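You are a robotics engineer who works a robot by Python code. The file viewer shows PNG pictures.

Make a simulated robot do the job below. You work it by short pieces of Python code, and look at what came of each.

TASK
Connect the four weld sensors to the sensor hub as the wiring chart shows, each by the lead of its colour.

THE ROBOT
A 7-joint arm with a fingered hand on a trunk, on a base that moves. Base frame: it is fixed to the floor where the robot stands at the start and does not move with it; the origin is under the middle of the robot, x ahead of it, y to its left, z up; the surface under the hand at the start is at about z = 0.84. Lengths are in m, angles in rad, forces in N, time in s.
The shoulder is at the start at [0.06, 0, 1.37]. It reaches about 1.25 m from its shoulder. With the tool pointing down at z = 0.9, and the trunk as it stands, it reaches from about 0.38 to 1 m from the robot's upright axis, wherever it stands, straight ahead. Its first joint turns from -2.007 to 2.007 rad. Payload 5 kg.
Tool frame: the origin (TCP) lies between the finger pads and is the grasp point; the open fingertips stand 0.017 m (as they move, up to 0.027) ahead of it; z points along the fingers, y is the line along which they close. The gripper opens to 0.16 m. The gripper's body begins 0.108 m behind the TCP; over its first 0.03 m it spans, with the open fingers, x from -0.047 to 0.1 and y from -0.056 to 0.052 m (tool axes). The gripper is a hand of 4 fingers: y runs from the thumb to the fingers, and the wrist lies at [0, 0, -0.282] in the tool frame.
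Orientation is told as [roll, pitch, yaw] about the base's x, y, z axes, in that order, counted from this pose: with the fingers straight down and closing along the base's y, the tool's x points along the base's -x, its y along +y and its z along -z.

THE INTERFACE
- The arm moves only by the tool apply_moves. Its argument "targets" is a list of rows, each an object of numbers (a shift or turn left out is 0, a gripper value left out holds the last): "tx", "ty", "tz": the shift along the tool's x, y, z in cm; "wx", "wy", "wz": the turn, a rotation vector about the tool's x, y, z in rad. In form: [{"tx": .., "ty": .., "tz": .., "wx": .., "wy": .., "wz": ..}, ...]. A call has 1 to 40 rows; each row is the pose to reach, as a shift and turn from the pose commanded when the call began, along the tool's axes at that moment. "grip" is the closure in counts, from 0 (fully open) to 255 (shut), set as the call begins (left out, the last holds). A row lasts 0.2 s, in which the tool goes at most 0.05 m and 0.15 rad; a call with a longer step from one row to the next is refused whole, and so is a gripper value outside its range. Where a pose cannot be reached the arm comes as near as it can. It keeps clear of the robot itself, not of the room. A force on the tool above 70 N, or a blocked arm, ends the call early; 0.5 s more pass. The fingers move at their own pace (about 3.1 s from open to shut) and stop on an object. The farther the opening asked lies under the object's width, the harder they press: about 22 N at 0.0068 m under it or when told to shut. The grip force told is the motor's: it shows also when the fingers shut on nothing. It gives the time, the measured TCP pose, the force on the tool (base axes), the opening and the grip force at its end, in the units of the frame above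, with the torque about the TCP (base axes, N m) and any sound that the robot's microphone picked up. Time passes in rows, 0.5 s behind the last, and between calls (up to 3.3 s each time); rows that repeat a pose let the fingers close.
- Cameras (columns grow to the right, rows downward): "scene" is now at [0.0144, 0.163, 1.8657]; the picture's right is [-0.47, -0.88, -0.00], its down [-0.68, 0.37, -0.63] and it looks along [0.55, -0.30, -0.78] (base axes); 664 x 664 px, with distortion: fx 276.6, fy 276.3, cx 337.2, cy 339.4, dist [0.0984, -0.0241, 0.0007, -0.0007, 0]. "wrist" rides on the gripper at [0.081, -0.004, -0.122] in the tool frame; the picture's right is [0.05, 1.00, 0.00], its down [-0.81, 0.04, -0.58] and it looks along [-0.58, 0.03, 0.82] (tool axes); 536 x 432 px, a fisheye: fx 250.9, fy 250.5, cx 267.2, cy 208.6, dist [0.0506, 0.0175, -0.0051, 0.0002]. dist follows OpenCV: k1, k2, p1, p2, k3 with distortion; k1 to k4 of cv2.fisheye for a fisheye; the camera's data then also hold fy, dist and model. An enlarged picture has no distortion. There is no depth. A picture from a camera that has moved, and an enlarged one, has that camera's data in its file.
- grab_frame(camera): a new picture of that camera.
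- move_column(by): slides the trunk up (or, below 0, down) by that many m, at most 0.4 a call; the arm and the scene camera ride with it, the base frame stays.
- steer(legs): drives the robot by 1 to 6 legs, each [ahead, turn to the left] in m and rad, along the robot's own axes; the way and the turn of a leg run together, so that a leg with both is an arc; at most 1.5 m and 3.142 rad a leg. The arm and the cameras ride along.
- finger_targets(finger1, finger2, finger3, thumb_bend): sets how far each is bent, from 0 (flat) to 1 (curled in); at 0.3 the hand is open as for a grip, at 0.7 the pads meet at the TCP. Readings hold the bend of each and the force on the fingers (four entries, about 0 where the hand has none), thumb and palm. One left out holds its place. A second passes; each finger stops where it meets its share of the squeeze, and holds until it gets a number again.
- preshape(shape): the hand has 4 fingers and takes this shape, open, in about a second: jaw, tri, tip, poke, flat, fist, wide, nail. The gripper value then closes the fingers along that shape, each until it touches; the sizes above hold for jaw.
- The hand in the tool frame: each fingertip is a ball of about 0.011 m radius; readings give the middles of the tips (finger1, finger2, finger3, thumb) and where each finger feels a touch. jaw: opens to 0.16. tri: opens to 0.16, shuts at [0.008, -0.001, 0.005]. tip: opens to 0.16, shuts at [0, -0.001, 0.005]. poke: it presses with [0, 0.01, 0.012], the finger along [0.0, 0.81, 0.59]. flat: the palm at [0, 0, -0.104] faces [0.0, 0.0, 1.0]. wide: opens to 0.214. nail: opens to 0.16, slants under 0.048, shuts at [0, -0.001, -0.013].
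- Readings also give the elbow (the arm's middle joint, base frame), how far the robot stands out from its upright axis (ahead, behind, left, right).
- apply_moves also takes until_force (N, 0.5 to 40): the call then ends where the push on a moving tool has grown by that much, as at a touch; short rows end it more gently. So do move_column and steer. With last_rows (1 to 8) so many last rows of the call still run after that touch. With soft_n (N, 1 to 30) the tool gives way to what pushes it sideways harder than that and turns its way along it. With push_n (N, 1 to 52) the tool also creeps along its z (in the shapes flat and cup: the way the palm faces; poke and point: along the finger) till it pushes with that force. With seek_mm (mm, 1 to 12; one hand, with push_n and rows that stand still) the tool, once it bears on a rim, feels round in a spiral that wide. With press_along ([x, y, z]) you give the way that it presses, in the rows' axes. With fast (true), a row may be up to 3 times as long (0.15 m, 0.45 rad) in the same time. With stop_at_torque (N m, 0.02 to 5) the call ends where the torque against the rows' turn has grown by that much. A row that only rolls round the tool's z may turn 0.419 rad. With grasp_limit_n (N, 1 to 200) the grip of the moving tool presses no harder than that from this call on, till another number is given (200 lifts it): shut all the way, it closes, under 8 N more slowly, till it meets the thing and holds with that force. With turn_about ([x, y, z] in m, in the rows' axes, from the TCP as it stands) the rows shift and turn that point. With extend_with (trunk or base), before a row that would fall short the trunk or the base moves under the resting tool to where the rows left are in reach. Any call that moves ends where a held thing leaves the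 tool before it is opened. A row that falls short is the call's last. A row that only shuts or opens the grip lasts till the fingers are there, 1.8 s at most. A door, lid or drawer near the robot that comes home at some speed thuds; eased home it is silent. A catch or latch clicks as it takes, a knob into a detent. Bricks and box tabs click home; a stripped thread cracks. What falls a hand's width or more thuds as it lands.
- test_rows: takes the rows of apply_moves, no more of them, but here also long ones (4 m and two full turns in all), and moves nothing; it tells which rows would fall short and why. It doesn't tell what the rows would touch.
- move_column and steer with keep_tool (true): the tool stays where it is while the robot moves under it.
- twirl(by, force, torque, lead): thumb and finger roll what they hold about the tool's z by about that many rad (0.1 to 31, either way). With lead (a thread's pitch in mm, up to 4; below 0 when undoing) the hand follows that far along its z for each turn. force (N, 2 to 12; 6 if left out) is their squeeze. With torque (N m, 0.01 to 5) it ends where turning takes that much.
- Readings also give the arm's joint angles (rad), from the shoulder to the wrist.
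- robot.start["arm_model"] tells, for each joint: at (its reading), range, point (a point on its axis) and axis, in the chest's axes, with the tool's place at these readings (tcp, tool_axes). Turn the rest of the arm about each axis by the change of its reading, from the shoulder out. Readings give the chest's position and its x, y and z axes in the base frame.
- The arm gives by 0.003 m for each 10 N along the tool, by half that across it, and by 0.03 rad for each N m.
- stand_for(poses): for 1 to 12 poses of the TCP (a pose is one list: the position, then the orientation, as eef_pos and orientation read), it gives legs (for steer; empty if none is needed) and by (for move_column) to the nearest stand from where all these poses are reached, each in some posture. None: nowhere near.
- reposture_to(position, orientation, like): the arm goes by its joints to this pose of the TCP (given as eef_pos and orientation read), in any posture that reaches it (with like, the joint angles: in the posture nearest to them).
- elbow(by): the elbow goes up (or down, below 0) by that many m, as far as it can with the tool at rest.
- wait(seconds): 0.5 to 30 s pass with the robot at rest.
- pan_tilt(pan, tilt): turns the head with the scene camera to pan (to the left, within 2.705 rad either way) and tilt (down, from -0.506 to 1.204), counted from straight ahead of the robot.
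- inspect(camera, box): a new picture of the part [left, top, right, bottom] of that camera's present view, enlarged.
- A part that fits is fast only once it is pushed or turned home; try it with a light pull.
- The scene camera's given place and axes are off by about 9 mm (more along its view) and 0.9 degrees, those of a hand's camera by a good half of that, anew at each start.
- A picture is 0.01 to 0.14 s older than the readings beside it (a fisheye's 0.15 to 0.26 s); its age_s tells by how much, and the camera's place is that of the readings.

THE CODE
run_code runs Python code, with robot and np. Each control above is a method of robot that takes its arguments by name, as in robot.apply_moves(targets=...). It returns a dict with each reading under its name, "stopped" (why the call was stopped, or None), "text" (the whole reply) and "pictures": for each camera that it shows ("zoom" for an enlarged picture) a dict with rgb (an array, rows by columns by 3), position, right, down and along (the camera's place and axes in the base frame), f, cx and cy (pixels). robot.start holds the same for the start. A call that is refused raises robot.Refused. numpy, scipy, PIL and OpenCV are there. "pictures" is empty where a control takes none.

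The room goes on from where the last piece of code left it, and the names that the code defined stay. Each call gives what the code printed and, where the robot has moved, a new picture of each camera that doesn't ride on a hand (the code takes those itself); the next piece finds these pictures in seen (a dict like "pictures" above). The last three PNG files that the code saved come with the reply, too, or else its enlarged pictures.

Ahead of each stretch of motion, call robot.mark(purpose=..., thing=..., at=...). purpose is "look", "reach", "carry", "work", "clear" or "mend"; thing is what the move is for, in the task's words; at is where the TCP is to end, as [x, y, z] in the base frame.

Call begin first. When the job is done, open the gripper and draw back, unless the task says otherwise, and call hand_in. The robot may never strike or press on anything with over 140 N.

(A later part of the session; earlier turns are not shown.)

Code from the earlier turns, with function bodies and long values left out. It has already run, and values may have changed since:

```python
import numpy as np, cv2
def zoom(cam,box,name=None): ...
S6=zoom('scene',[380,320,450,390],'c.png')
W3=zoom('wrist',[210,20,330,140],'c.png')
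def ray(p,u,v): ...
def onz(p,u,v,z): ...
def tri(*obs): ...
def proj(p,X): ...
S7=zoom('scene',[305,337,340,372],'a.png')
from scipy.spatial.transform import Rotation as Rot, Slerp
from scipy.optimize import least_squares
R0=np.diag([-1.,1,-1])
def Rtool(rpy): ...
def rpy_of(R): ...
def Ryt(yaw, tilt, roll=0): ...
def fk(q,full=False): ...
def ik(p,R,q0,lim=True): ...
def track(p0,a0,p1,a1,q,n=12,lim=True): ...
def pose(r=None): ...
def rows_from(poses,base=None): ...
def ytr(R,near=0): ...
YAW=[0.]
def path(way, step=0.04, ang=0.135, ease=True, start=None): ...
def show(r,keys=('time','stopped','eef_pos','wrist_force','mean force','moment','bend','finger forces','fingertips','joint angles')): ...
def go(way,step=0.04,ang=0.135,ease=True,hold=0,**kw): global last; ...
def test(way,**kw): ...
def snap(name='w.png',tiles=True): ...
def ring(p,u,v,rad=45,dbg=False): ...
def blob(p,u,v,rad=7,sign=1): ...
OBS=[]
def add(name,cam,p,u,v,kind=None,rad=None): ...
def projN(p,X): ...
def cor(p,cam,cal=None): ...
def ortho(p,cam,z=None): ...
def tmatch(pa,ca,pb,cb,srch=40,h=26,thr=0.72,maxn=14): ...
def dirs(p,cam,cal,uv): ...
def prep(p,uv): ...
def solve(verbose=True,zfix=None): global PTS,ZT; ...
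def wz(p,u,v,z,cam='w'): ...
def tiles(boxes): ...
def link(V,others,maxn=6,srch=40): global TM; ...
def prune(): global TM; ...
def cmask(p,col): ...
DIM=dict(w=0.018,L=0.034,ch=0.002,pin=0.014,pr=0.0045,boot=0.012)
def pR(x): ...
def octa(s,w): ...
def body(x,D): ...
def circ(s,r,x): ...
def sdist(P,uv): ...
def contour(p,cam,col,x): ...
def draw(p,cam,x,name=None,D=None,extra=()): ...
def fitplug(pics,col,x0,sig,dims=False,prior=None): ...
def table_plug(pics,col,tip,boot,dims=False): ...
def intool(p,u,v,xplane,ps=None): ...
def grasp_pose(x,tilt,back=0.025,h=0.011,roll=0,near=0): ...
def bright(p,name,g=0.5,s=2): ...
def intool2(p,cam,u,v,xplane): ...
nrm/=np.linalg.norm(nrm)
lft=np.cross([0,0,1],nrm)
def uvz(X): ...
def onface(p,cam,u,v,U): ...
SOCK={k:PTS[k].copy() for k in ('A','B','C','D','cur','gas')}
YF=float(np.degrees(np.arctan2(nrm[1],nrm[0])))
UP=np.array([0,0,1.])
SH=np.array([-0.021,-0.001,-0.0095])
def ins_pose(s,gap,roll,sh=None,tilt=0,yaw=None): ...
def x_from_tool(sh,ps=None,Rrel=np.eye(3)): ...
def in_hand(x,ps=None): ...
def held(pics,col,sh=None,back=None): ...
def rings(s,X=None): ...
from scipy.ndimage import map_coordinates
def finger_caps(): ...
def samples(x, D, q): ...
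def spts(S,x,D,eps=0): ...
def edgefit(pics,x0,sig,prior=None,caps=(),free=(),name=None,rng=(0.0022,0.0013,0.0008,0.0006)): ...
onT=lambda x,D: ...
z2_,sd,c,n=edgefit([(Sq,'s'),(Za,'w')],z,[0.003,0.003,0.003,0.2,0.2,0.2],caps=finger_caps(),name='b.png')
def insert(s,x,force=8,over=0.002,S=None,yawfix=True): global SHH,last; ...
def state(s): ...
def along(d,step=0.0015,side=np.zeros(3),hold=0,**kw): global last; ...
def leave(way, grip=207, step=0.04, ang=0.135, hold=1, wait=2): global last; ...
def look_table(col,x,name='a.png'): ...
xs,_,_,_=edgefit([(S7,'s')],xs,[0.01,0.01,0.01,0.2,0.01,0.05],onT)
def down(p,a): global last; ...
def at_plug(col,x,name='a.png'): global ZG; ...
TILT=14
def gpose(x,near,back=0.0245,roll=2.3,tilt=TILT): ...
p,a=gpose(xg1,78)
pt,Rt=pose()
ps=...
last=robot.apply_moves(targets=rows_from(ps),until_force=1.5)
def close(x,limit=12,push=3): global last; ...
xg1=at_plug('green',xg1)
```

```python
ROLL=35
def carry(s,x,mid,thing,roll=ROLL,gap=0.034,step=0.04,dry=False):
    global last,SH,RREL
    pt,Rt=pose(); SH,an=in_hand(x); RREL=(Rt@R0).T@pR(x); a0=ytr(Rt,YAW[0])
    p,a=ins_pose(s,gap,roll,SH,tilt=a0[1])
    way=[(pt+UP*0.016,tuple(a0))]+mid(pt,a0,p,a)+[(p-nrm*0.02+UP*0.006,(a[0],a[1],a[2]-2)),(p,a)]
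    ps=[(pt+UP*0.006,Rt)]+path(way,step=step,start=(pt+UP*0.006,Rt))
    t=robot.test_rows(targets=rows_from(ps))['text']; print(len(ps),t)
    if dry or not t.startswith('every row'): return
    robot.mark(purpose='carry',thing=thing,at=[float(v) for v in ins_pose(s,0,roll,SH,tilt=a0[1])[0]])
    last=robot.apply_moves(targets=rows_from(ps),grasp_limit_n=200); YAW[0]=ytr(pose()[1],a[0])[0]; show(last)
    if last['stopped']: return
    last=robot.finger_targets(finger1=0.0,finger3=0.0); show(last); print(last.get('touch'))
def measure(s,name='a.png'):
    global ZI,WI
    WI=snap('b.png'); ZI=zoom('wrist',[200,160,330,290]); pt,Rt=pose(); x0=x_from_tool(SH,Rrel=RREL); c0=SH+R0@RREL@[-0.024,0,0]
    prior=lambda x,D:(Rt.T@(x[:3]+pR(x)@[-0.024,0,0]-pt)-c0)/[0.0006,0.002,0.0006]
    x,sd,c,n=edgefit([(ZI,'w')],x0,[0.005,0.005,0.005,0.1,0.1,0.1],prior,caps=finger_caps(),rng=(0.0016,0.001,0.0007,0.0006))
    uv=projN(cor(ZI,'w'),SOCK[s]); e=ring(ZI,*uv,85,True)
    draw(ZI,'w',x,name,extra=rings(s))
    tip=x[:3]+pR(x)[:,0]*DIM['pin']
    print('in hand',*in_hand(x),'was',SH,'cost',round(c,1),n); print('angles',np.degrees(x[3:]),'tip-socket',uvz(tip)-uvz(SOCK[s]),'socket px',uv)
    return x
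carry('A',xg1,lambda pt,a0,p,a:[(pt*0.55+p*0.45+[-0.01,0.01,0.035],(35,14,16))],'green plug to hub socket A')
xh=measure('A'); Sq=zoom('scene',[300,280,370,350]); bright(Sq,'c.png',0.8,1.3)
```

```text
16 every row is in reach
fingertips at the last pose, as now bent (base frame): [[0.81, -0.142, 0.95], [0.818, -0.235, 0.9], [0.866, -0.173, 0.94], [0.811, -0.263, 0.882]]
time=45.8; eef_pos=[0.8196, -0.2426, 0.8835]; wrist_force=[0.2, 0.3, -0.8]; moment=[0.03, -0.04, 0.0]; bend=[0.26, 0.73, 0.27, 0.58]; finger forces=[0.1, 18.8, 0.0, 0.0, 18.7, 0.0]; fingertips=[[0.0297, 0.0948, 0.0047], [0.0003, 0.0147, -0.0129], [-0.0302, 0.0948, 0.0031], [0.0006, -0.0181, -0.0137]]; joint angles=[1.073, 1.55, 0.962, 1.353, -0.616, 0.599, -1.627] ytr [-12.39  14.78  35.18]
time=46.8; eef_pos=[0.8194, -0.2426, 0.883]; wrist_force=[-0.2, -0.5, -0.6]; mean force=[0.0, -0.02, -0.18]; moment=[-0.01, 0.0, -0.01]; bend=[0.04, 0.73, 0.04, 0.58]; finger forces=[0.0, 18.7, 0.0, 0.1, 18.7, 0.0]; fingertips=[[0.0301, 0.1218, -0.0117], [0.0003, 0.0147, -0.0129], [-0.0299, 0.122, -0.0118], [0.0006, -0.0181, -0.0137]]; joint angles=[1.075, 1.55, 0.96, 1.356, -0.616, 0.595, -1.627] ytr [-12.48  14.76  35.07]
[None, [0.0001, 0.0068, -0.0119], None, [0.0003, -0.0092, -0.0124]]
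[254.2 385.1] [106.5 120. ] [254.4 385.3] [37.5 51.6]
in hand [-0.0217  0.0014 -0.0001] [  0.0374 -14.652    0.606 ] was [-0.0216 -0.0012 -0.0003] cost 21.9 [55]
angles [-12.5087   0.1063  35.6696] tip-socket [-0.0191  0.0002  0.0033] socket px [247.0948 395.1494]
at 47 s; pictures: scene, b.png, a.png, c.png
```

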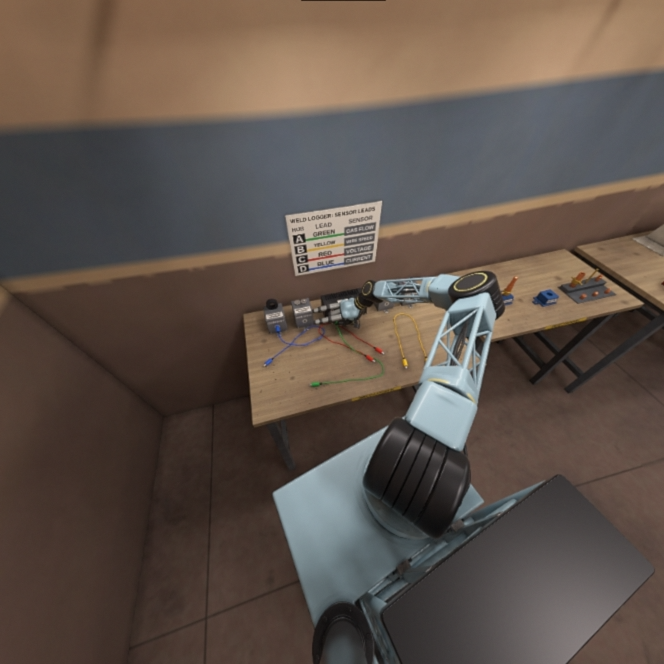

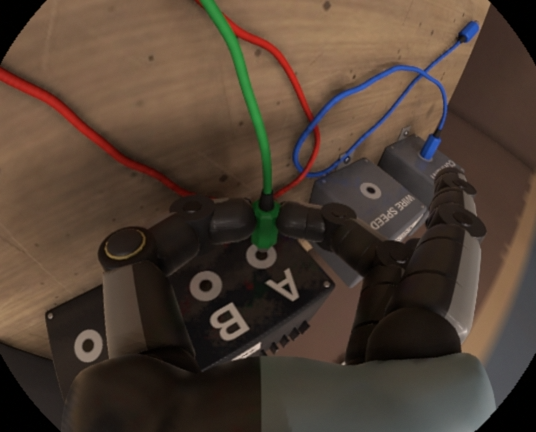

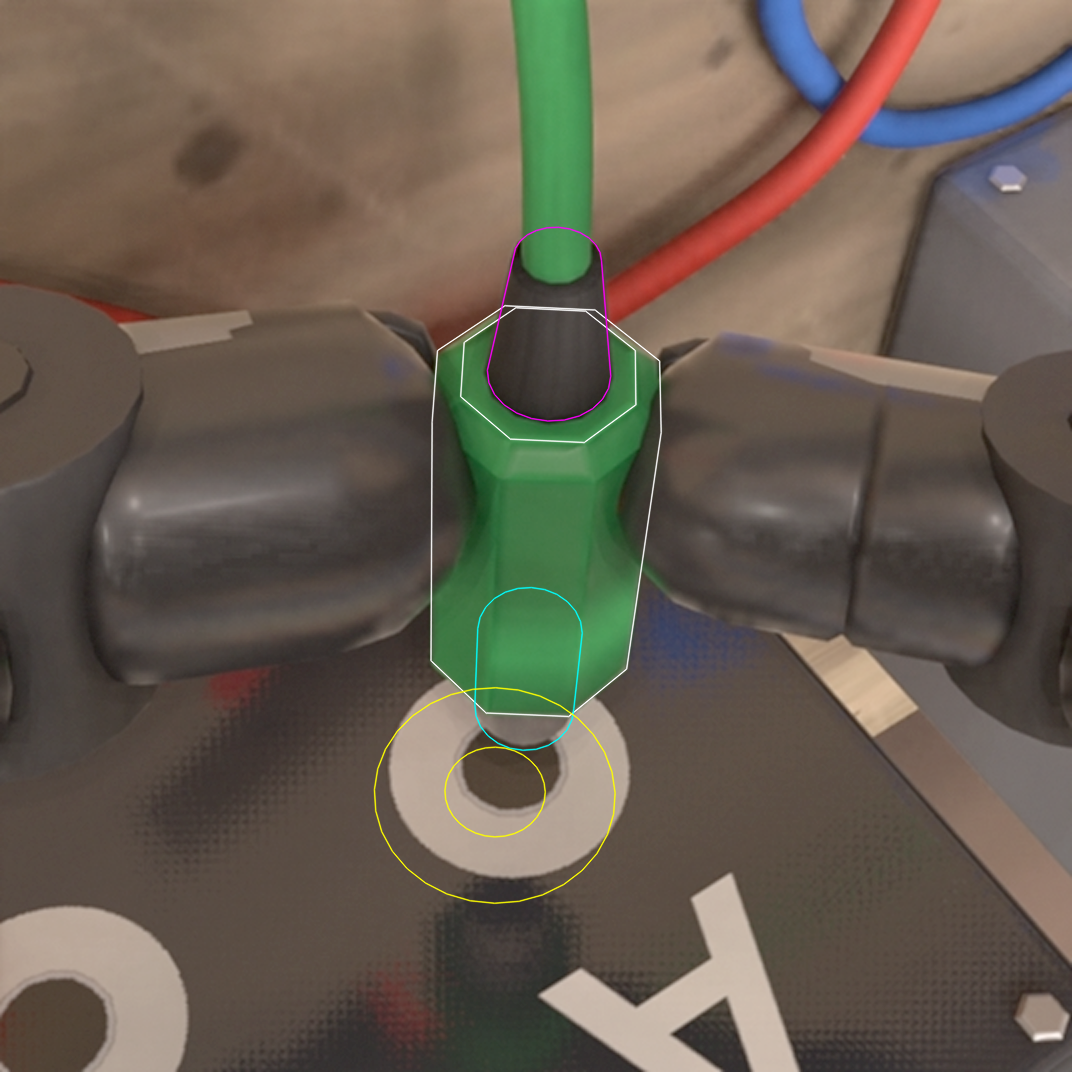

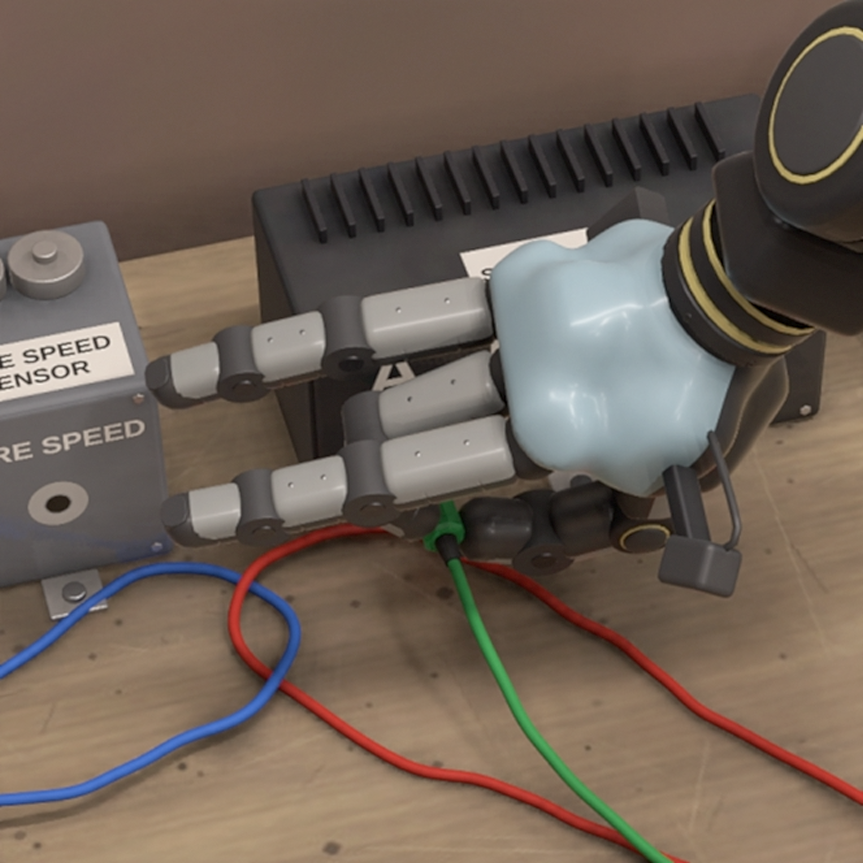

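```python
def fitsock(p,X0,xplug=None,R=0.012):
    q=cor(p,'w'); X=np.array(X0,float); g=cv2.GaussianBlur(cv2.cvtColor(p['rgb'],cv2.COLOR_RGB2GRAY).astype(np.float32),(0,0),0.8)
    a=np.linspace(0,2*np.pi,72,endpoint=False); Dv=np.outer(np.cos(a),lft)+np.outer(np.sin(a),UP)
    for rg in (0.0045,0.002,0.0008):
        rs=np.arange(R-rg,R+rg,0.00004); P=X+rs[None,:,None]*Dv[:,None,:]; uv=projN(q,P)
        s=map_coordinates(g,[uv[...,1],uv[...,0]],order=1,mode='nearest'); gr=-np.gradient(s,axis=1); j=gr.argmax(1); T=uv[np.arange(72),j]
        ok=(j>0)&(j<len(rs)-1)&(gr.max(1)>0.35*np.percentile(gr.max(1),75))
        if xplug is not None:
            ok&=sdist(T,projN(q,np.vstack([body(xplug,DIM),circ(DIM['pin'],DIM['pr'],xplug)])))>4
        d=(T[ok,0:1]-q['cx'])/q['f']*q['right']+(T[ok,1:2]-q['cy'])/q['f']*q['down']+q['along']
        def f(X):
            t=((X-q['position'])@nrm)/(d@nrm); e=(np.linalg.norm(q['position']+d*t[:,None]-X,axis=1)-R)/0.0001
            return np.r_[e,(X-X0)@nrm/0.002]
        s_=least_squares(f,X,loss='cauchy',f_scale=max(1,rg/0.001),x_scale=0.001); X=s_.x
    print('socket',uvz(X)-uvz(X0),'n',ok.sum(),'rms',np.sqrt(np.mean(np.clip(s_.fun[:-1],-3,3)**2)).round(2)); return X
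def camT(p):
    q=cor(p,'w'); return q['position'],np.stack([q['right'],q['down'],q['along']],1)
def measure(s,xg,name='a.png',again=True):
    global ZI,WI,SX
    if again: WI=snap('b.png'); ZI=zoom('wrist',[200,160,330,290])
    o0,C0=camT(ZG); o1,C1=camT(ZI); Rr=C1@C0.T; Rt=pose()[1]
    e=Rot.from_matrix(Rr@pR(xg)).as_euler('ZYX'); x0=np.r_[o1+Rr@(xg[:3]-o0),e[0],-e[1],e[2]]; c0=x0[:3]+pR(x0)@[-0.024,0,0]
    prior=lambda x,D:(Rt.T@(x[:3]+pR(x)@[-0.024,0,0]-c0))/[0.0005,0.002,0.0005]
    x,sd,c,n=edgefit([(ZI,'w')],x0,[0.005,0.005,0.005,0.1,0.1,0.1],prior,caps=finger_caps(),rng=(0.0014,0.001,0.0007,0.0006))
    SX=fitsock(ZI,SOCK[s],x)
    draw(ZI,'w',x,name,extra=rings(s,SX))
    tip=x[:3]+pR(x)[:,0]*DIM['pin']
    print('moved in hand',Rt.T@(x[:3]-x0[:3]),np.degrees(x[3:]-x0[3:]),'cost',round(c,1),n); print('angles',np.degrees(x[3:]),'tip-socket',uvz(tip)-uvz(SX))
    return x
xh=measure('A',xg1,again=False)
```

```text
socket [-0.0012  0.0023 -0.0009] n 54 rms 0.43
moved in hand [-0.0002  0.0002 -0.0001] [-0.3431  0.5011  2.4355] cost 17.7 [56]
angles [-12.5386   0.1414  35.752 ] tip-socket [-0.0178 -0.0021  0.0042]
at 47 s; pictures: a.png
```

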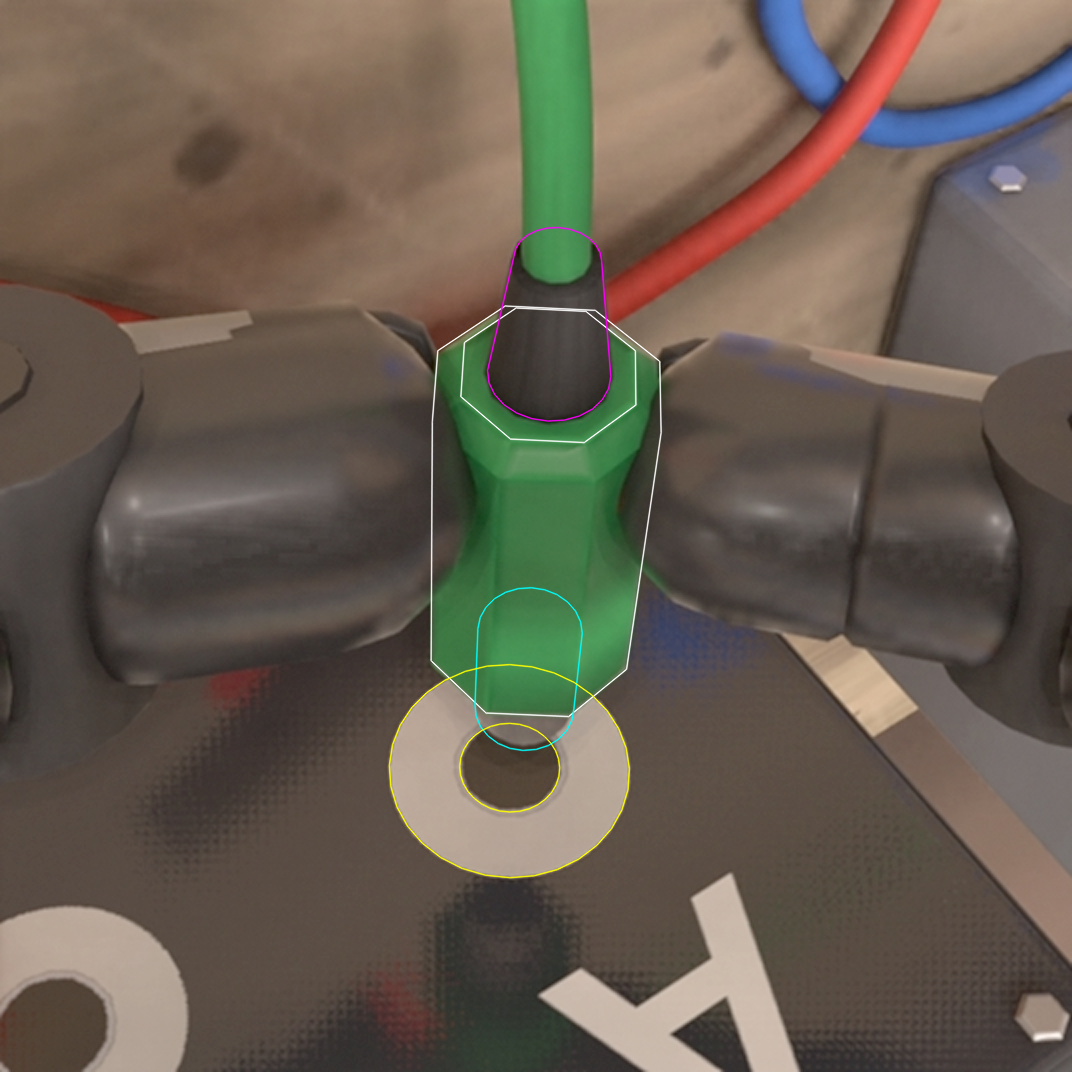

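```python
pc=[o for o in OBS if o[0]=='cur'][-1][2]; Xc=fitsock(pc,SOCK['cur'],z2_)
print('first plug tip-socket',uvz(z2_[:3]+pR(z2_)[:,0]*0.014)-uvz(Xc))
```

```text
socket [-0.0007 -0.0003  0.0009] n 66 rms 0.52
first plug tip-socket [-0.0193  0.0004  0.0019]
at 47 s; pictures: none, as the robot has not moved
```

```python
r=insert('A',xh,force=18,over=0.005,S=SX); print([l for l in r['text'].split('\n') if 'heard' in l])
Za=zoom('wrist',[200,160,330,290]); bright(Za,'a.png',0.6); Sq=zoom('scene',[300,280,370,350]); bright(Sq,'c.png',0.8,1.3)
```

```text
time=50.1; eef_pos=[0.8523, -0.2466, 0.8777]; wrist_force=[-10.4, 2.6, 1.6]; moment=[-0.02, -0.09, -0.02]; bend=[0.01, 0.73, 0.03, 0.58]; finger forces=[0.0, 20.4, 0.0, 0.0, 19.1, 0.0]; fingertips=[[0.0304, 0.1243, -0.0138], [0.0003, 0.0147, -0.0129], [-0.0302, 0.123, -0.0138], [0.0005, -0.0176, -0.0143]]; joint angles=[1.019, 1.587, 0.977, 1.239, -0.6, 0.642, -1.646] ytr [-12.7   14.88  35.  ]
shoulder-socket [-0.      0.0034 -0.002 ] F(u,v,z) [-10.7   0.2   1.6]
['heard: snap']
at 50 s; pictures: scene, a.png, c.png
```

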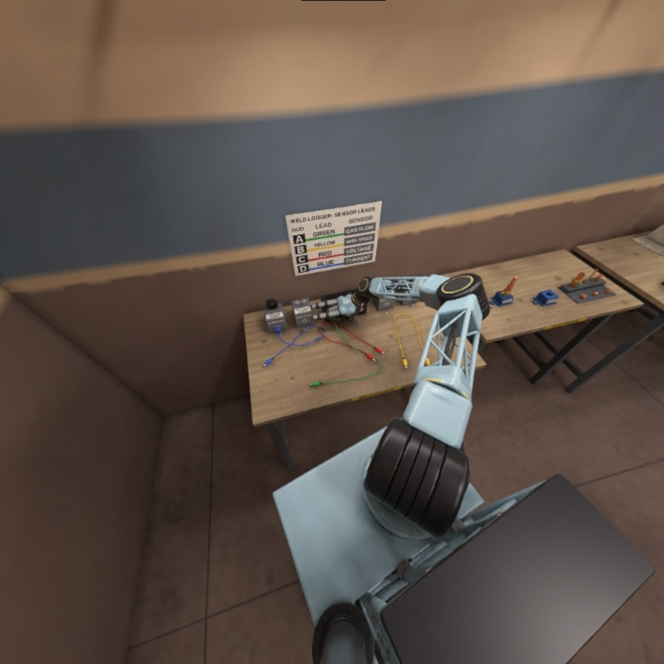

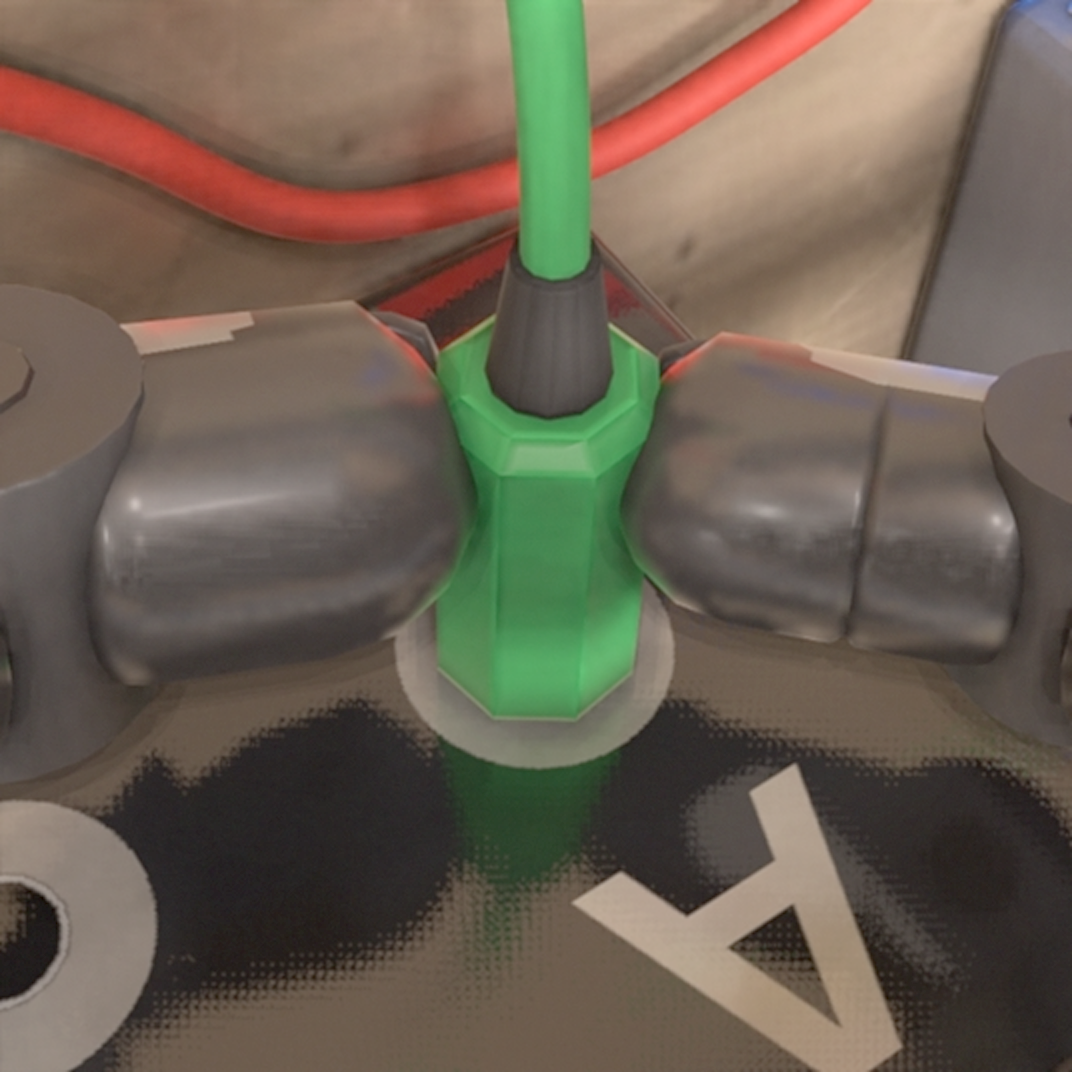

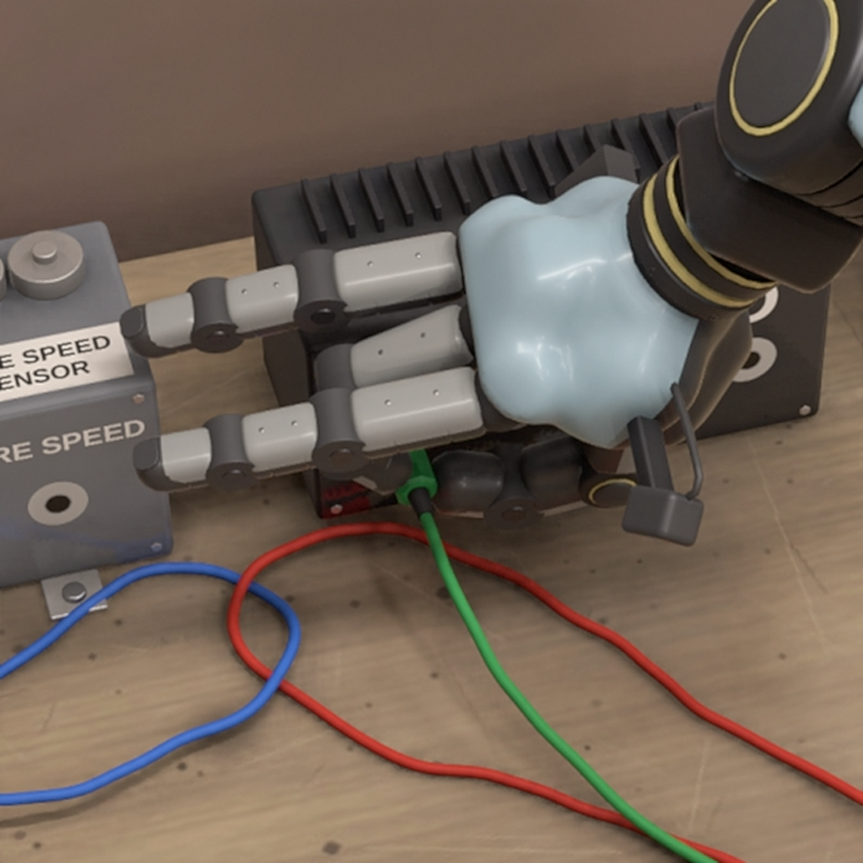

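```python
def pull(thing,want=3.0):
    F=-np.array(last['wrist_force'])@nrm; d=(F+want)/2700
    robot.mark(purpose='work',thing='light pull on the '+thing,at=[float(v) for v in pose()[0]-nrm*d])
    r=along(-d,step=0.002,hold=1); print('pull F(u,v,z)',uvz(np.array(r.get('mean force') or r['wrist_force'])).round(1),uvz(np.array(r['wrist_force'])).round(1))
pull('green plug')
Za=zoom('wrist',[200,160,330,290]); bright(Za,'a.png',0.6,1.2)
SO=zoom('scene',[290,290,440,440]); bright(SO,'b.png',0.8,1.5)
```

```text
time=51.1; eef_pos=[0.8518, -0.2464, 0.8778]; wrist_force=[1.6, -1.4, 2.6]; moment=[-0.01, 0.01, 0.04]; bend=[0.01, 0.73, 0.03, 0.58]; finger forces=[0.1, 20.0, 0.0, 0.1, 18.6, 0.0]; fingertips=[[0.0304, 0.1243, -0.0138], [0.0003, 0.0147, -0.0129], [-0.0302, 0.123, -0.0138], [0.0003, -0.0175, -0.014]]; joint angles=[1.023, 1.583, 0.976, 1.244, -0.6, 0.639, -1.646] ytr [-12.7   14.88  35.  ]
pull F(u,v,z) [ 1.9 -1.   2.6] [ 1.9 -1.   2.6]
at 51 s; pictures: scene, a.png, b.png
```

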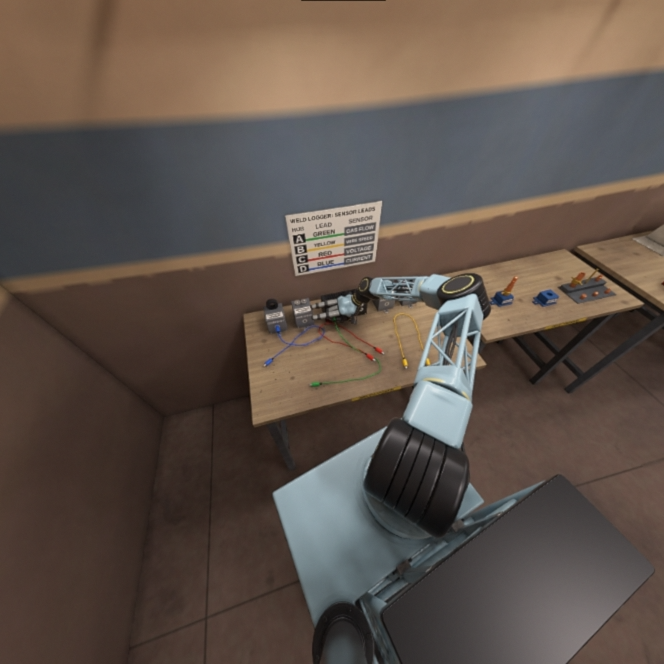

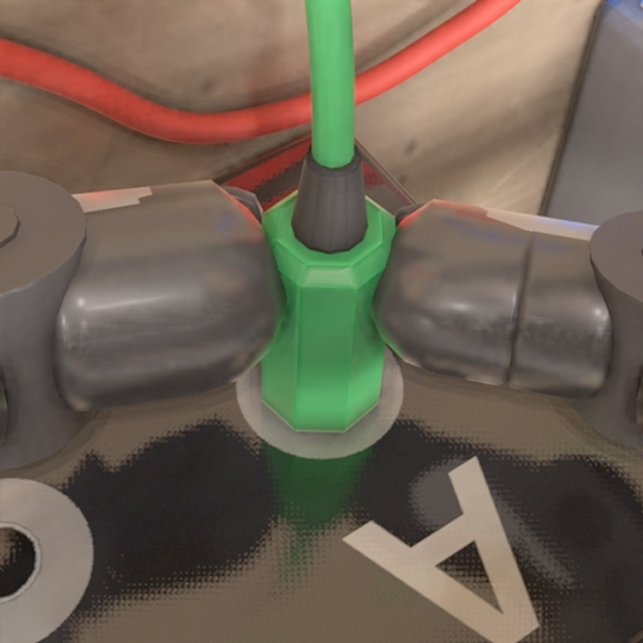

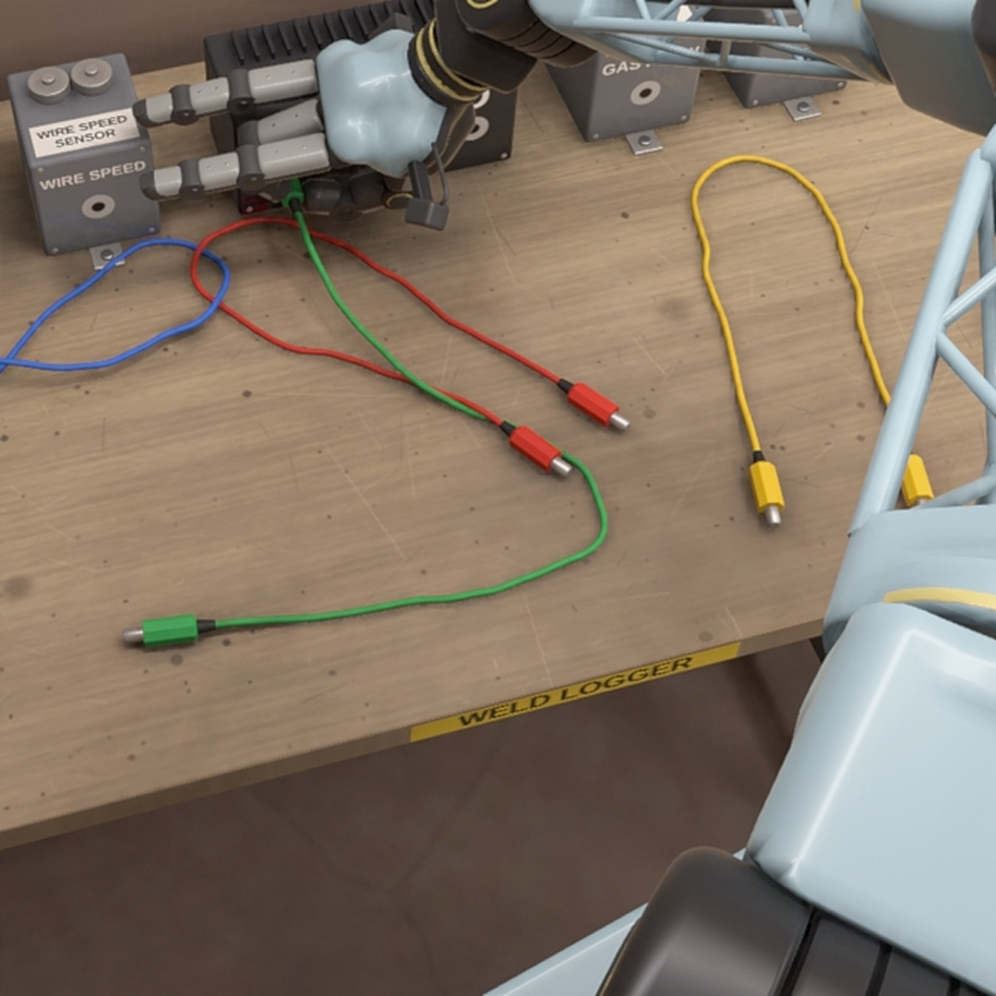

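```python
def loc(p,cam,col,tip,boot,name=None):
    x,c=table_plug([(p,cam)],col,wz(p,*tip,0.848,cam),wz(p,*boot,0.848,cam))
    x,sd,c,n=edgefit([(p,cam)],x,[0.01,0.01,0.01,0.2,0.01,0.05],onT,name=name); print(col,x[:3],np.degrees(x[3]),round(c,1),n); return x
xy2=loc(W3,'w','yellow',(184,133),(131,279),'a.png'); xy1=loc(W3,'w','yellow',(386,266),(322,392)); _=loc(S6,'s','yellow',(252,462),(228,355))
def gpose(x,near,back=0.0255,roll=2.0,tilt=TILT):
    p,a=grasp_pose(x,tilt,back=back,roll=roll,near=near); p[2]=0.8415; return p,a
p,a=gpose(xy2,-206); pt,Rt=pose(); print(p,a)
def off(pt,Rt,b,u): return pt-nrm*b-Rt[:,2]*u
way=[(off(pt,Rt,0.008,0.02),(YF,14,35)),(off(pt,Rt,0.05,0.05),(YF-8,14,27)),((pt+p)/2+[-0.03,0,0.09],(-110,12,8)),(p+[0.01,0.01,0.055],(a[0]+12,14,2.5)),(p+UP*0.026,a)]
test(way)
```

```text
yellow [ 0.4253 -0.5013  0.8481] 154.65719576439022 21.2 [100]
yellow [ 0.4681 -0.411   0.8481] 154.53032067826808 21.4 [99]
yellow [ 0.4682 -0.4108  0.8481] 154.60677202682766 5.5 [94]
[ 0.445  -0.5117  0.8415] (np.float64(-205.34280423560978), 14, 2.0)
28 would fall short: row 26, 27, 28 (row 26: joint 7 at its end (1 is at the shoulder); short by 0.004 m and 1.745 rad; another posture of the arm reaches the last pose; with extend_with the robot looks for a place from which the rows are in reach)
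fingertips at the last pose, as now bent (base frame): [[0.42, -0.637, 0.879], [0.44, -0.526, 0.88], [0.368, -0.611, 0.893], [0.455, -0.496, 0.881]]
at 51 s; pictures: scene, a.png
```

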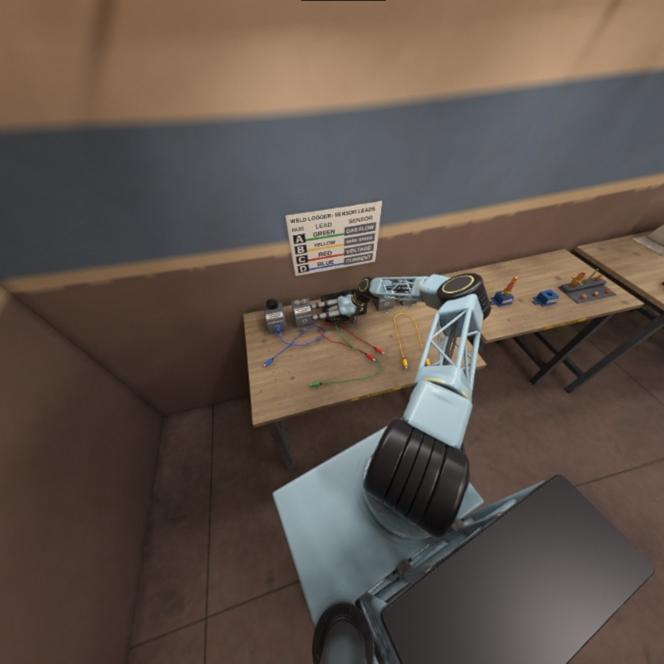

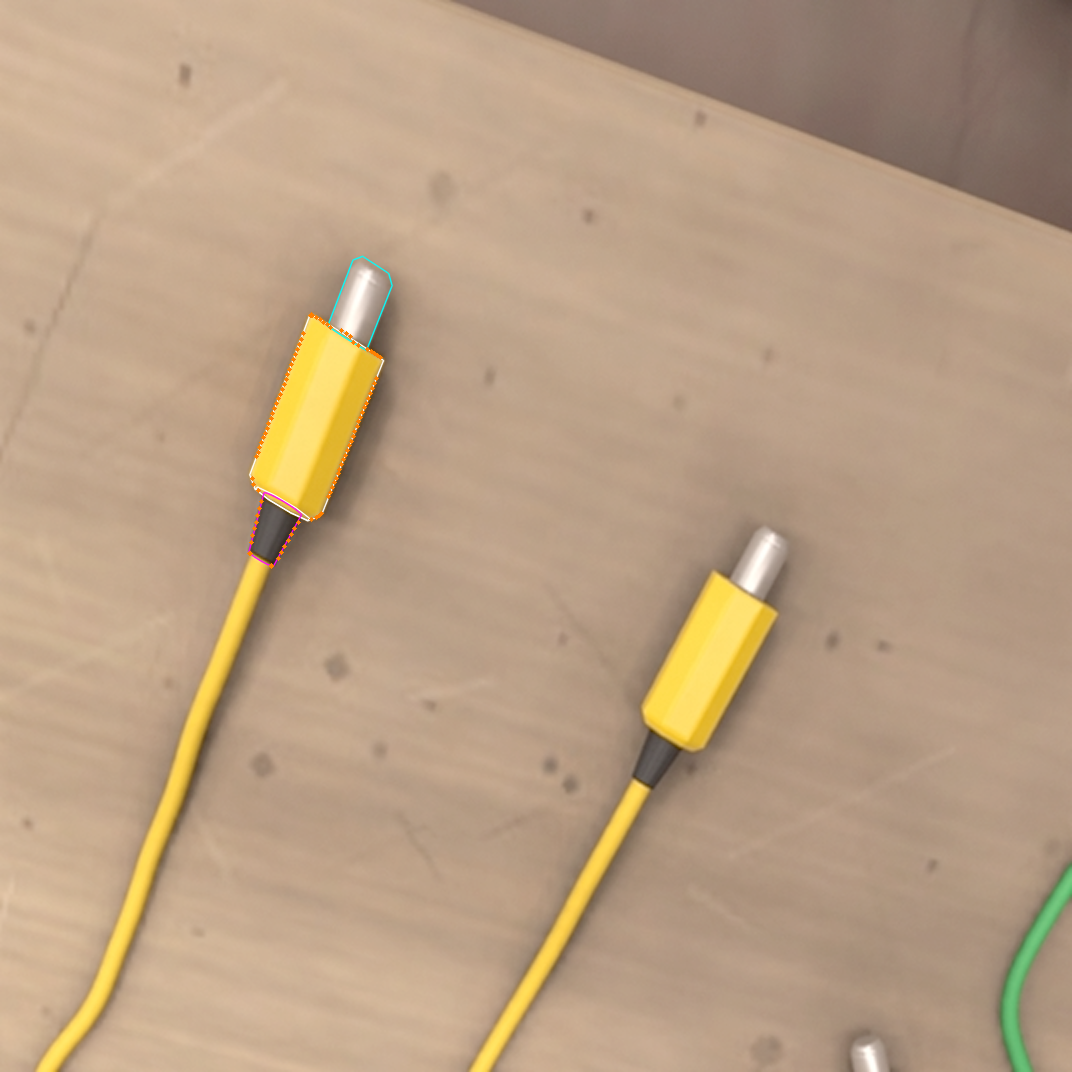

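```python
def rows_from(poses,base=None):
    p0,Rb=base or pose(); out=[]; prev=np.zeros(3)
    for p,R in poses:
        t=Rb.T@(np.array(p)-p0)*100; w=Rot.from_matrix(Rb.T@R).as_rotvec(); n=np.linalg.norm(w)
        if n>1e-6:
            w2=w*(1-2*np.pi/n)
            if np.linalg.norm(w2-prev)<np.linalg.norm(w-prev): w=w2
        prev=w
        out.append(dict(tx=float(t[0]),ty=float(t[1]),tz=float(t[2]),wx=float(w[0]),wy=float(w[1]),wz=float(w[2])))
    return out
test(way)
R_=np.array([[r_[k] for k in('wx','wy','wz')] for r_ in rows_from(path(way))]); print(np.linalg.norm(np.diff(R_,axis=0),axis=1).round(3))
```

```text
28 every row is in reach
fingertips at the last pose, as now bent (base frame): [[0.42, -0.637, 0.879], [0.44, -0.526, 0.88], [0.368, -0.611, 0.893], [0.455, -0.496, 0.881]]
[0.1   0.133 0.134 0.133 0.133 0.133 0.133 0.133 0.134 0.134 0.134 0.135 0.135 0.135 0.136 0.136 0.136 0.136 0.137 0.137 0.137 0.138 0.139 0.14
 0.142 0.107 0.05 ]
at 51 s; pictures: scene
```

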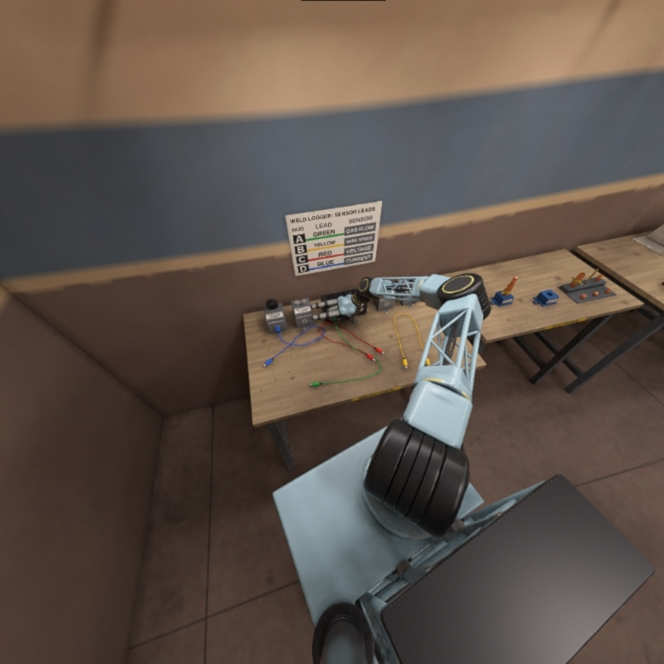

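```python
robot.mark(purpose='clear',thing='green plug in socket A',at=[float(v) for v in way[1][0]])
robot.mark(purpose='reach',thing='yellow lead, right plug',at=[float(v) for v in p])
r=leave(way,hold=0)
W=snap('b.png')
c=proj(cor(W,'w'),xy2[:3]); print(c)
Sq=zoom('scene',[300,280,370,350]); bright(Sq,'c.png',0.8,1.3)
```

```text
30 rows
time=58.8; eef_pos=[0.4449, -0.5127, 0.8672]; wrist_force=[-0.6, -0.6, 0.4]; moment=[-0.01, 0.05, 0.0]; bend=[0.02, 0.68, 0.05, 0.52]; finger forces=[0.0, 0.0, 0.0, 0.0, 0.0, 0.0]; fingertips=[[0.0303, 0.1237, -0.0151], [0.0005, 0.0259, -0.0115], [-0.0302, 0.1193, -0.0095], [-0.0005, -0.0282, -0.0141]]; joint angles=[0.599, 1.183, -0.377, 1.583, 0.377, 0.67, 0.901] ytr [-205.29   14.28    2.05]
[259.8749 208.1331]
at 59 s; pictures: scene, b.png, c.png
```

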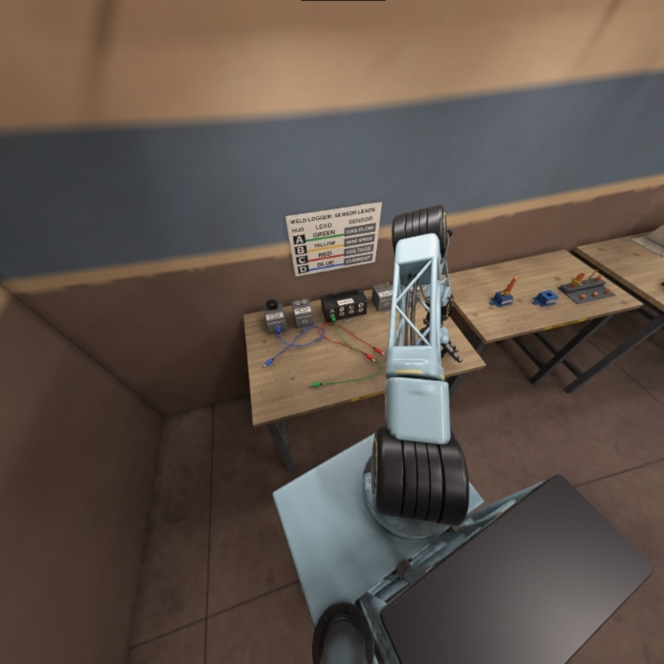

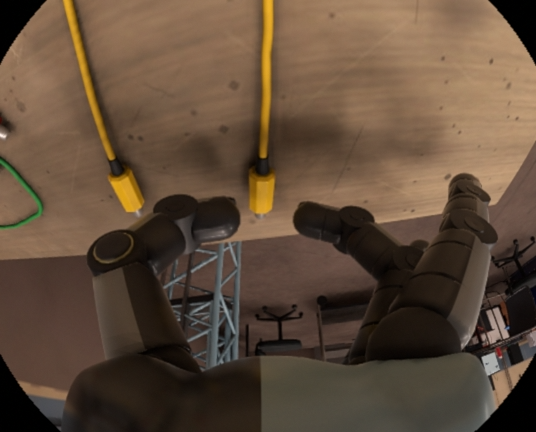

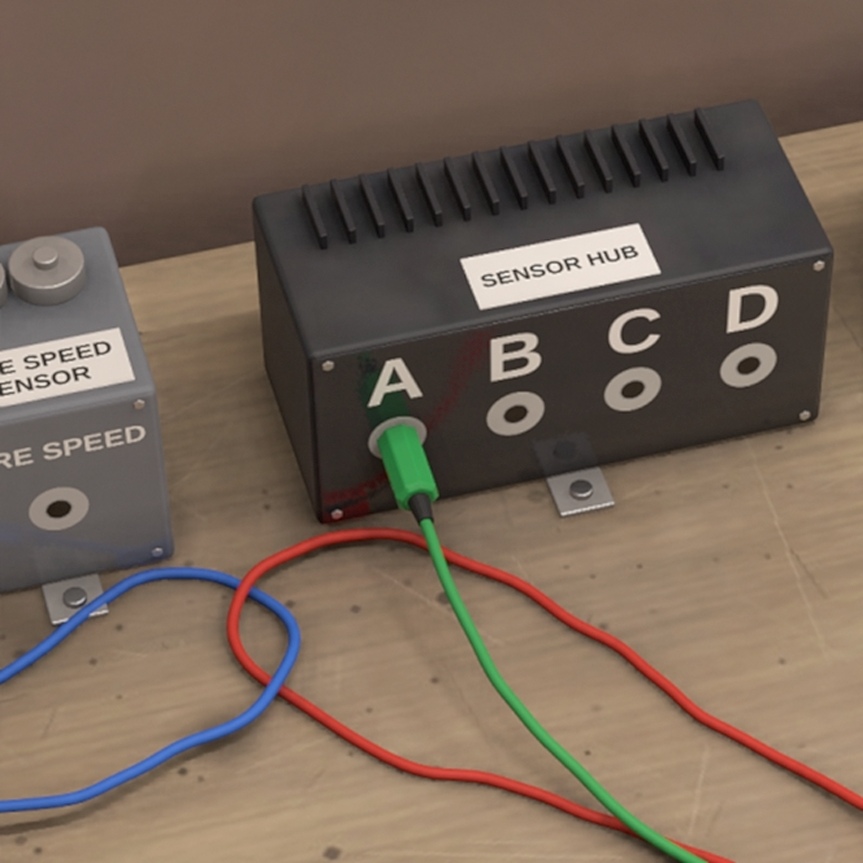

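```python
def down(p,a):
    global last
    pt,Rt=pose(); R=Ryt(*a); rv=Rot.from_matrix(R@Rt.T).as_rotvec(); ps=[]; h0=pt[2]-p[2]
    hs=list(np.linspace(h0,0.003,max(2,int(np.ceil((h0-0.003)/0.005))+1))[1:])+list(np.arange(0.0015,-0.0055,-0.0013))
    for i,h in enumerate(hs):
        f=min(1,(i+1)/3); q=pt*(1-f)+p*f; q[2]=p[2]+h; ps.append((q,Rot.from_rotvec(rv*f).as_matrix()@Rt))
    last=robot.apply_moves(targets=rows_from(ps),until_force=1.5); show(last); print(last.get('touch'))
def pick(col,x,p,a):
    down(p,a); x=at_plug(col,x,'a.png'); sh,an=in_hand(x)
    if abs(sh[0]+0.0225)>0.0035 or abs(sh[1])>0.005 or abs(an[0])>5 or pose()[0][2]>0.8435 or not last['stopped']: print('CHECK'); return x
    close(x); return at_plug(col,x,'b.png')
xy2=pick('yellow',xy2,p,a)
```

```text
time=61.2; stopped=stopped in row 10: the force on the tool changed by as much as was asked; the commanded pose now lies on the row's line, as far along as the tool got; eef_pos=[0.4443, -0.5094, 0.8419]; wrist_force=[1.5, 0.4, 1.7]; moment=[0.03, -0.02, 0.0]; bend=[0.02, 0.68, 0.05, 0.53]; finger forces=[0.0, 0.0, 0.1, 0.0, 1.9, 0.0]; fingertips=[[0.0303, 0.1237, -0.0151], [0.0005, 0.0259, -0.0115], [-0.0302, 0.1193, -0.0095], [-0.0005, -0.0282, -0.0141]]; joint angles=[0.609, 1.225, -0.361, 1.564, 0.389, 0.637, 0.897] ytr [-205.14   13.87    2.06]
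[None, None, None, [0.0083, -0.0195, -0.0017]]
plug [ 0.4226 -0.5     0.8478] [154.7658   0.3414  -5.727 ] 55.7 [87] in hand [-0.0243  0.0009 -0.0001] [ -0.0874 -13.53    -7.8061]
time=62.8; eef_pos=[0.4422, -0.5139, 0.8403]; wrist_force=[0.5, -1.1, 1.4]; mean force=[0.04, 0.12, 0.85]; moment=[-0.22, 0.04, -0.02]; bend=[0.05, 0.73, 0.08, 0.57]; finger forces=[2.0, 7.5, 0.1, 0.0, 7.6, 0.0]; fingertips=[[0.0302, 0.1206, -0.0118], [0.0002, 0.0153, -0.013], [-0.0301, 0.117, -0.0082], [0.0009, -0.0194, -0.0149]]; joint angles=[0.611, 1.227, -0.363, 1.564, 0.387, 0.634, 0.897] ytr [-205.21   13.88    2.23]
[[0.0326, 0.12, -0.0025], [0.0, 0.0072, -0.0124], None, [-0.0004, -0.0107, -0.0132]] 0.0132 12.0
plug [ 0.4211 -0.5016  0.8482] [152.9723   0.1005  -4.6243] 31.6 [38] in hand [-0.0255 -0.0019 -0.0019] [ -1.8653 -13.6982  -7.2955]
at 63 s; pictures: scene, a.png, b.png
```

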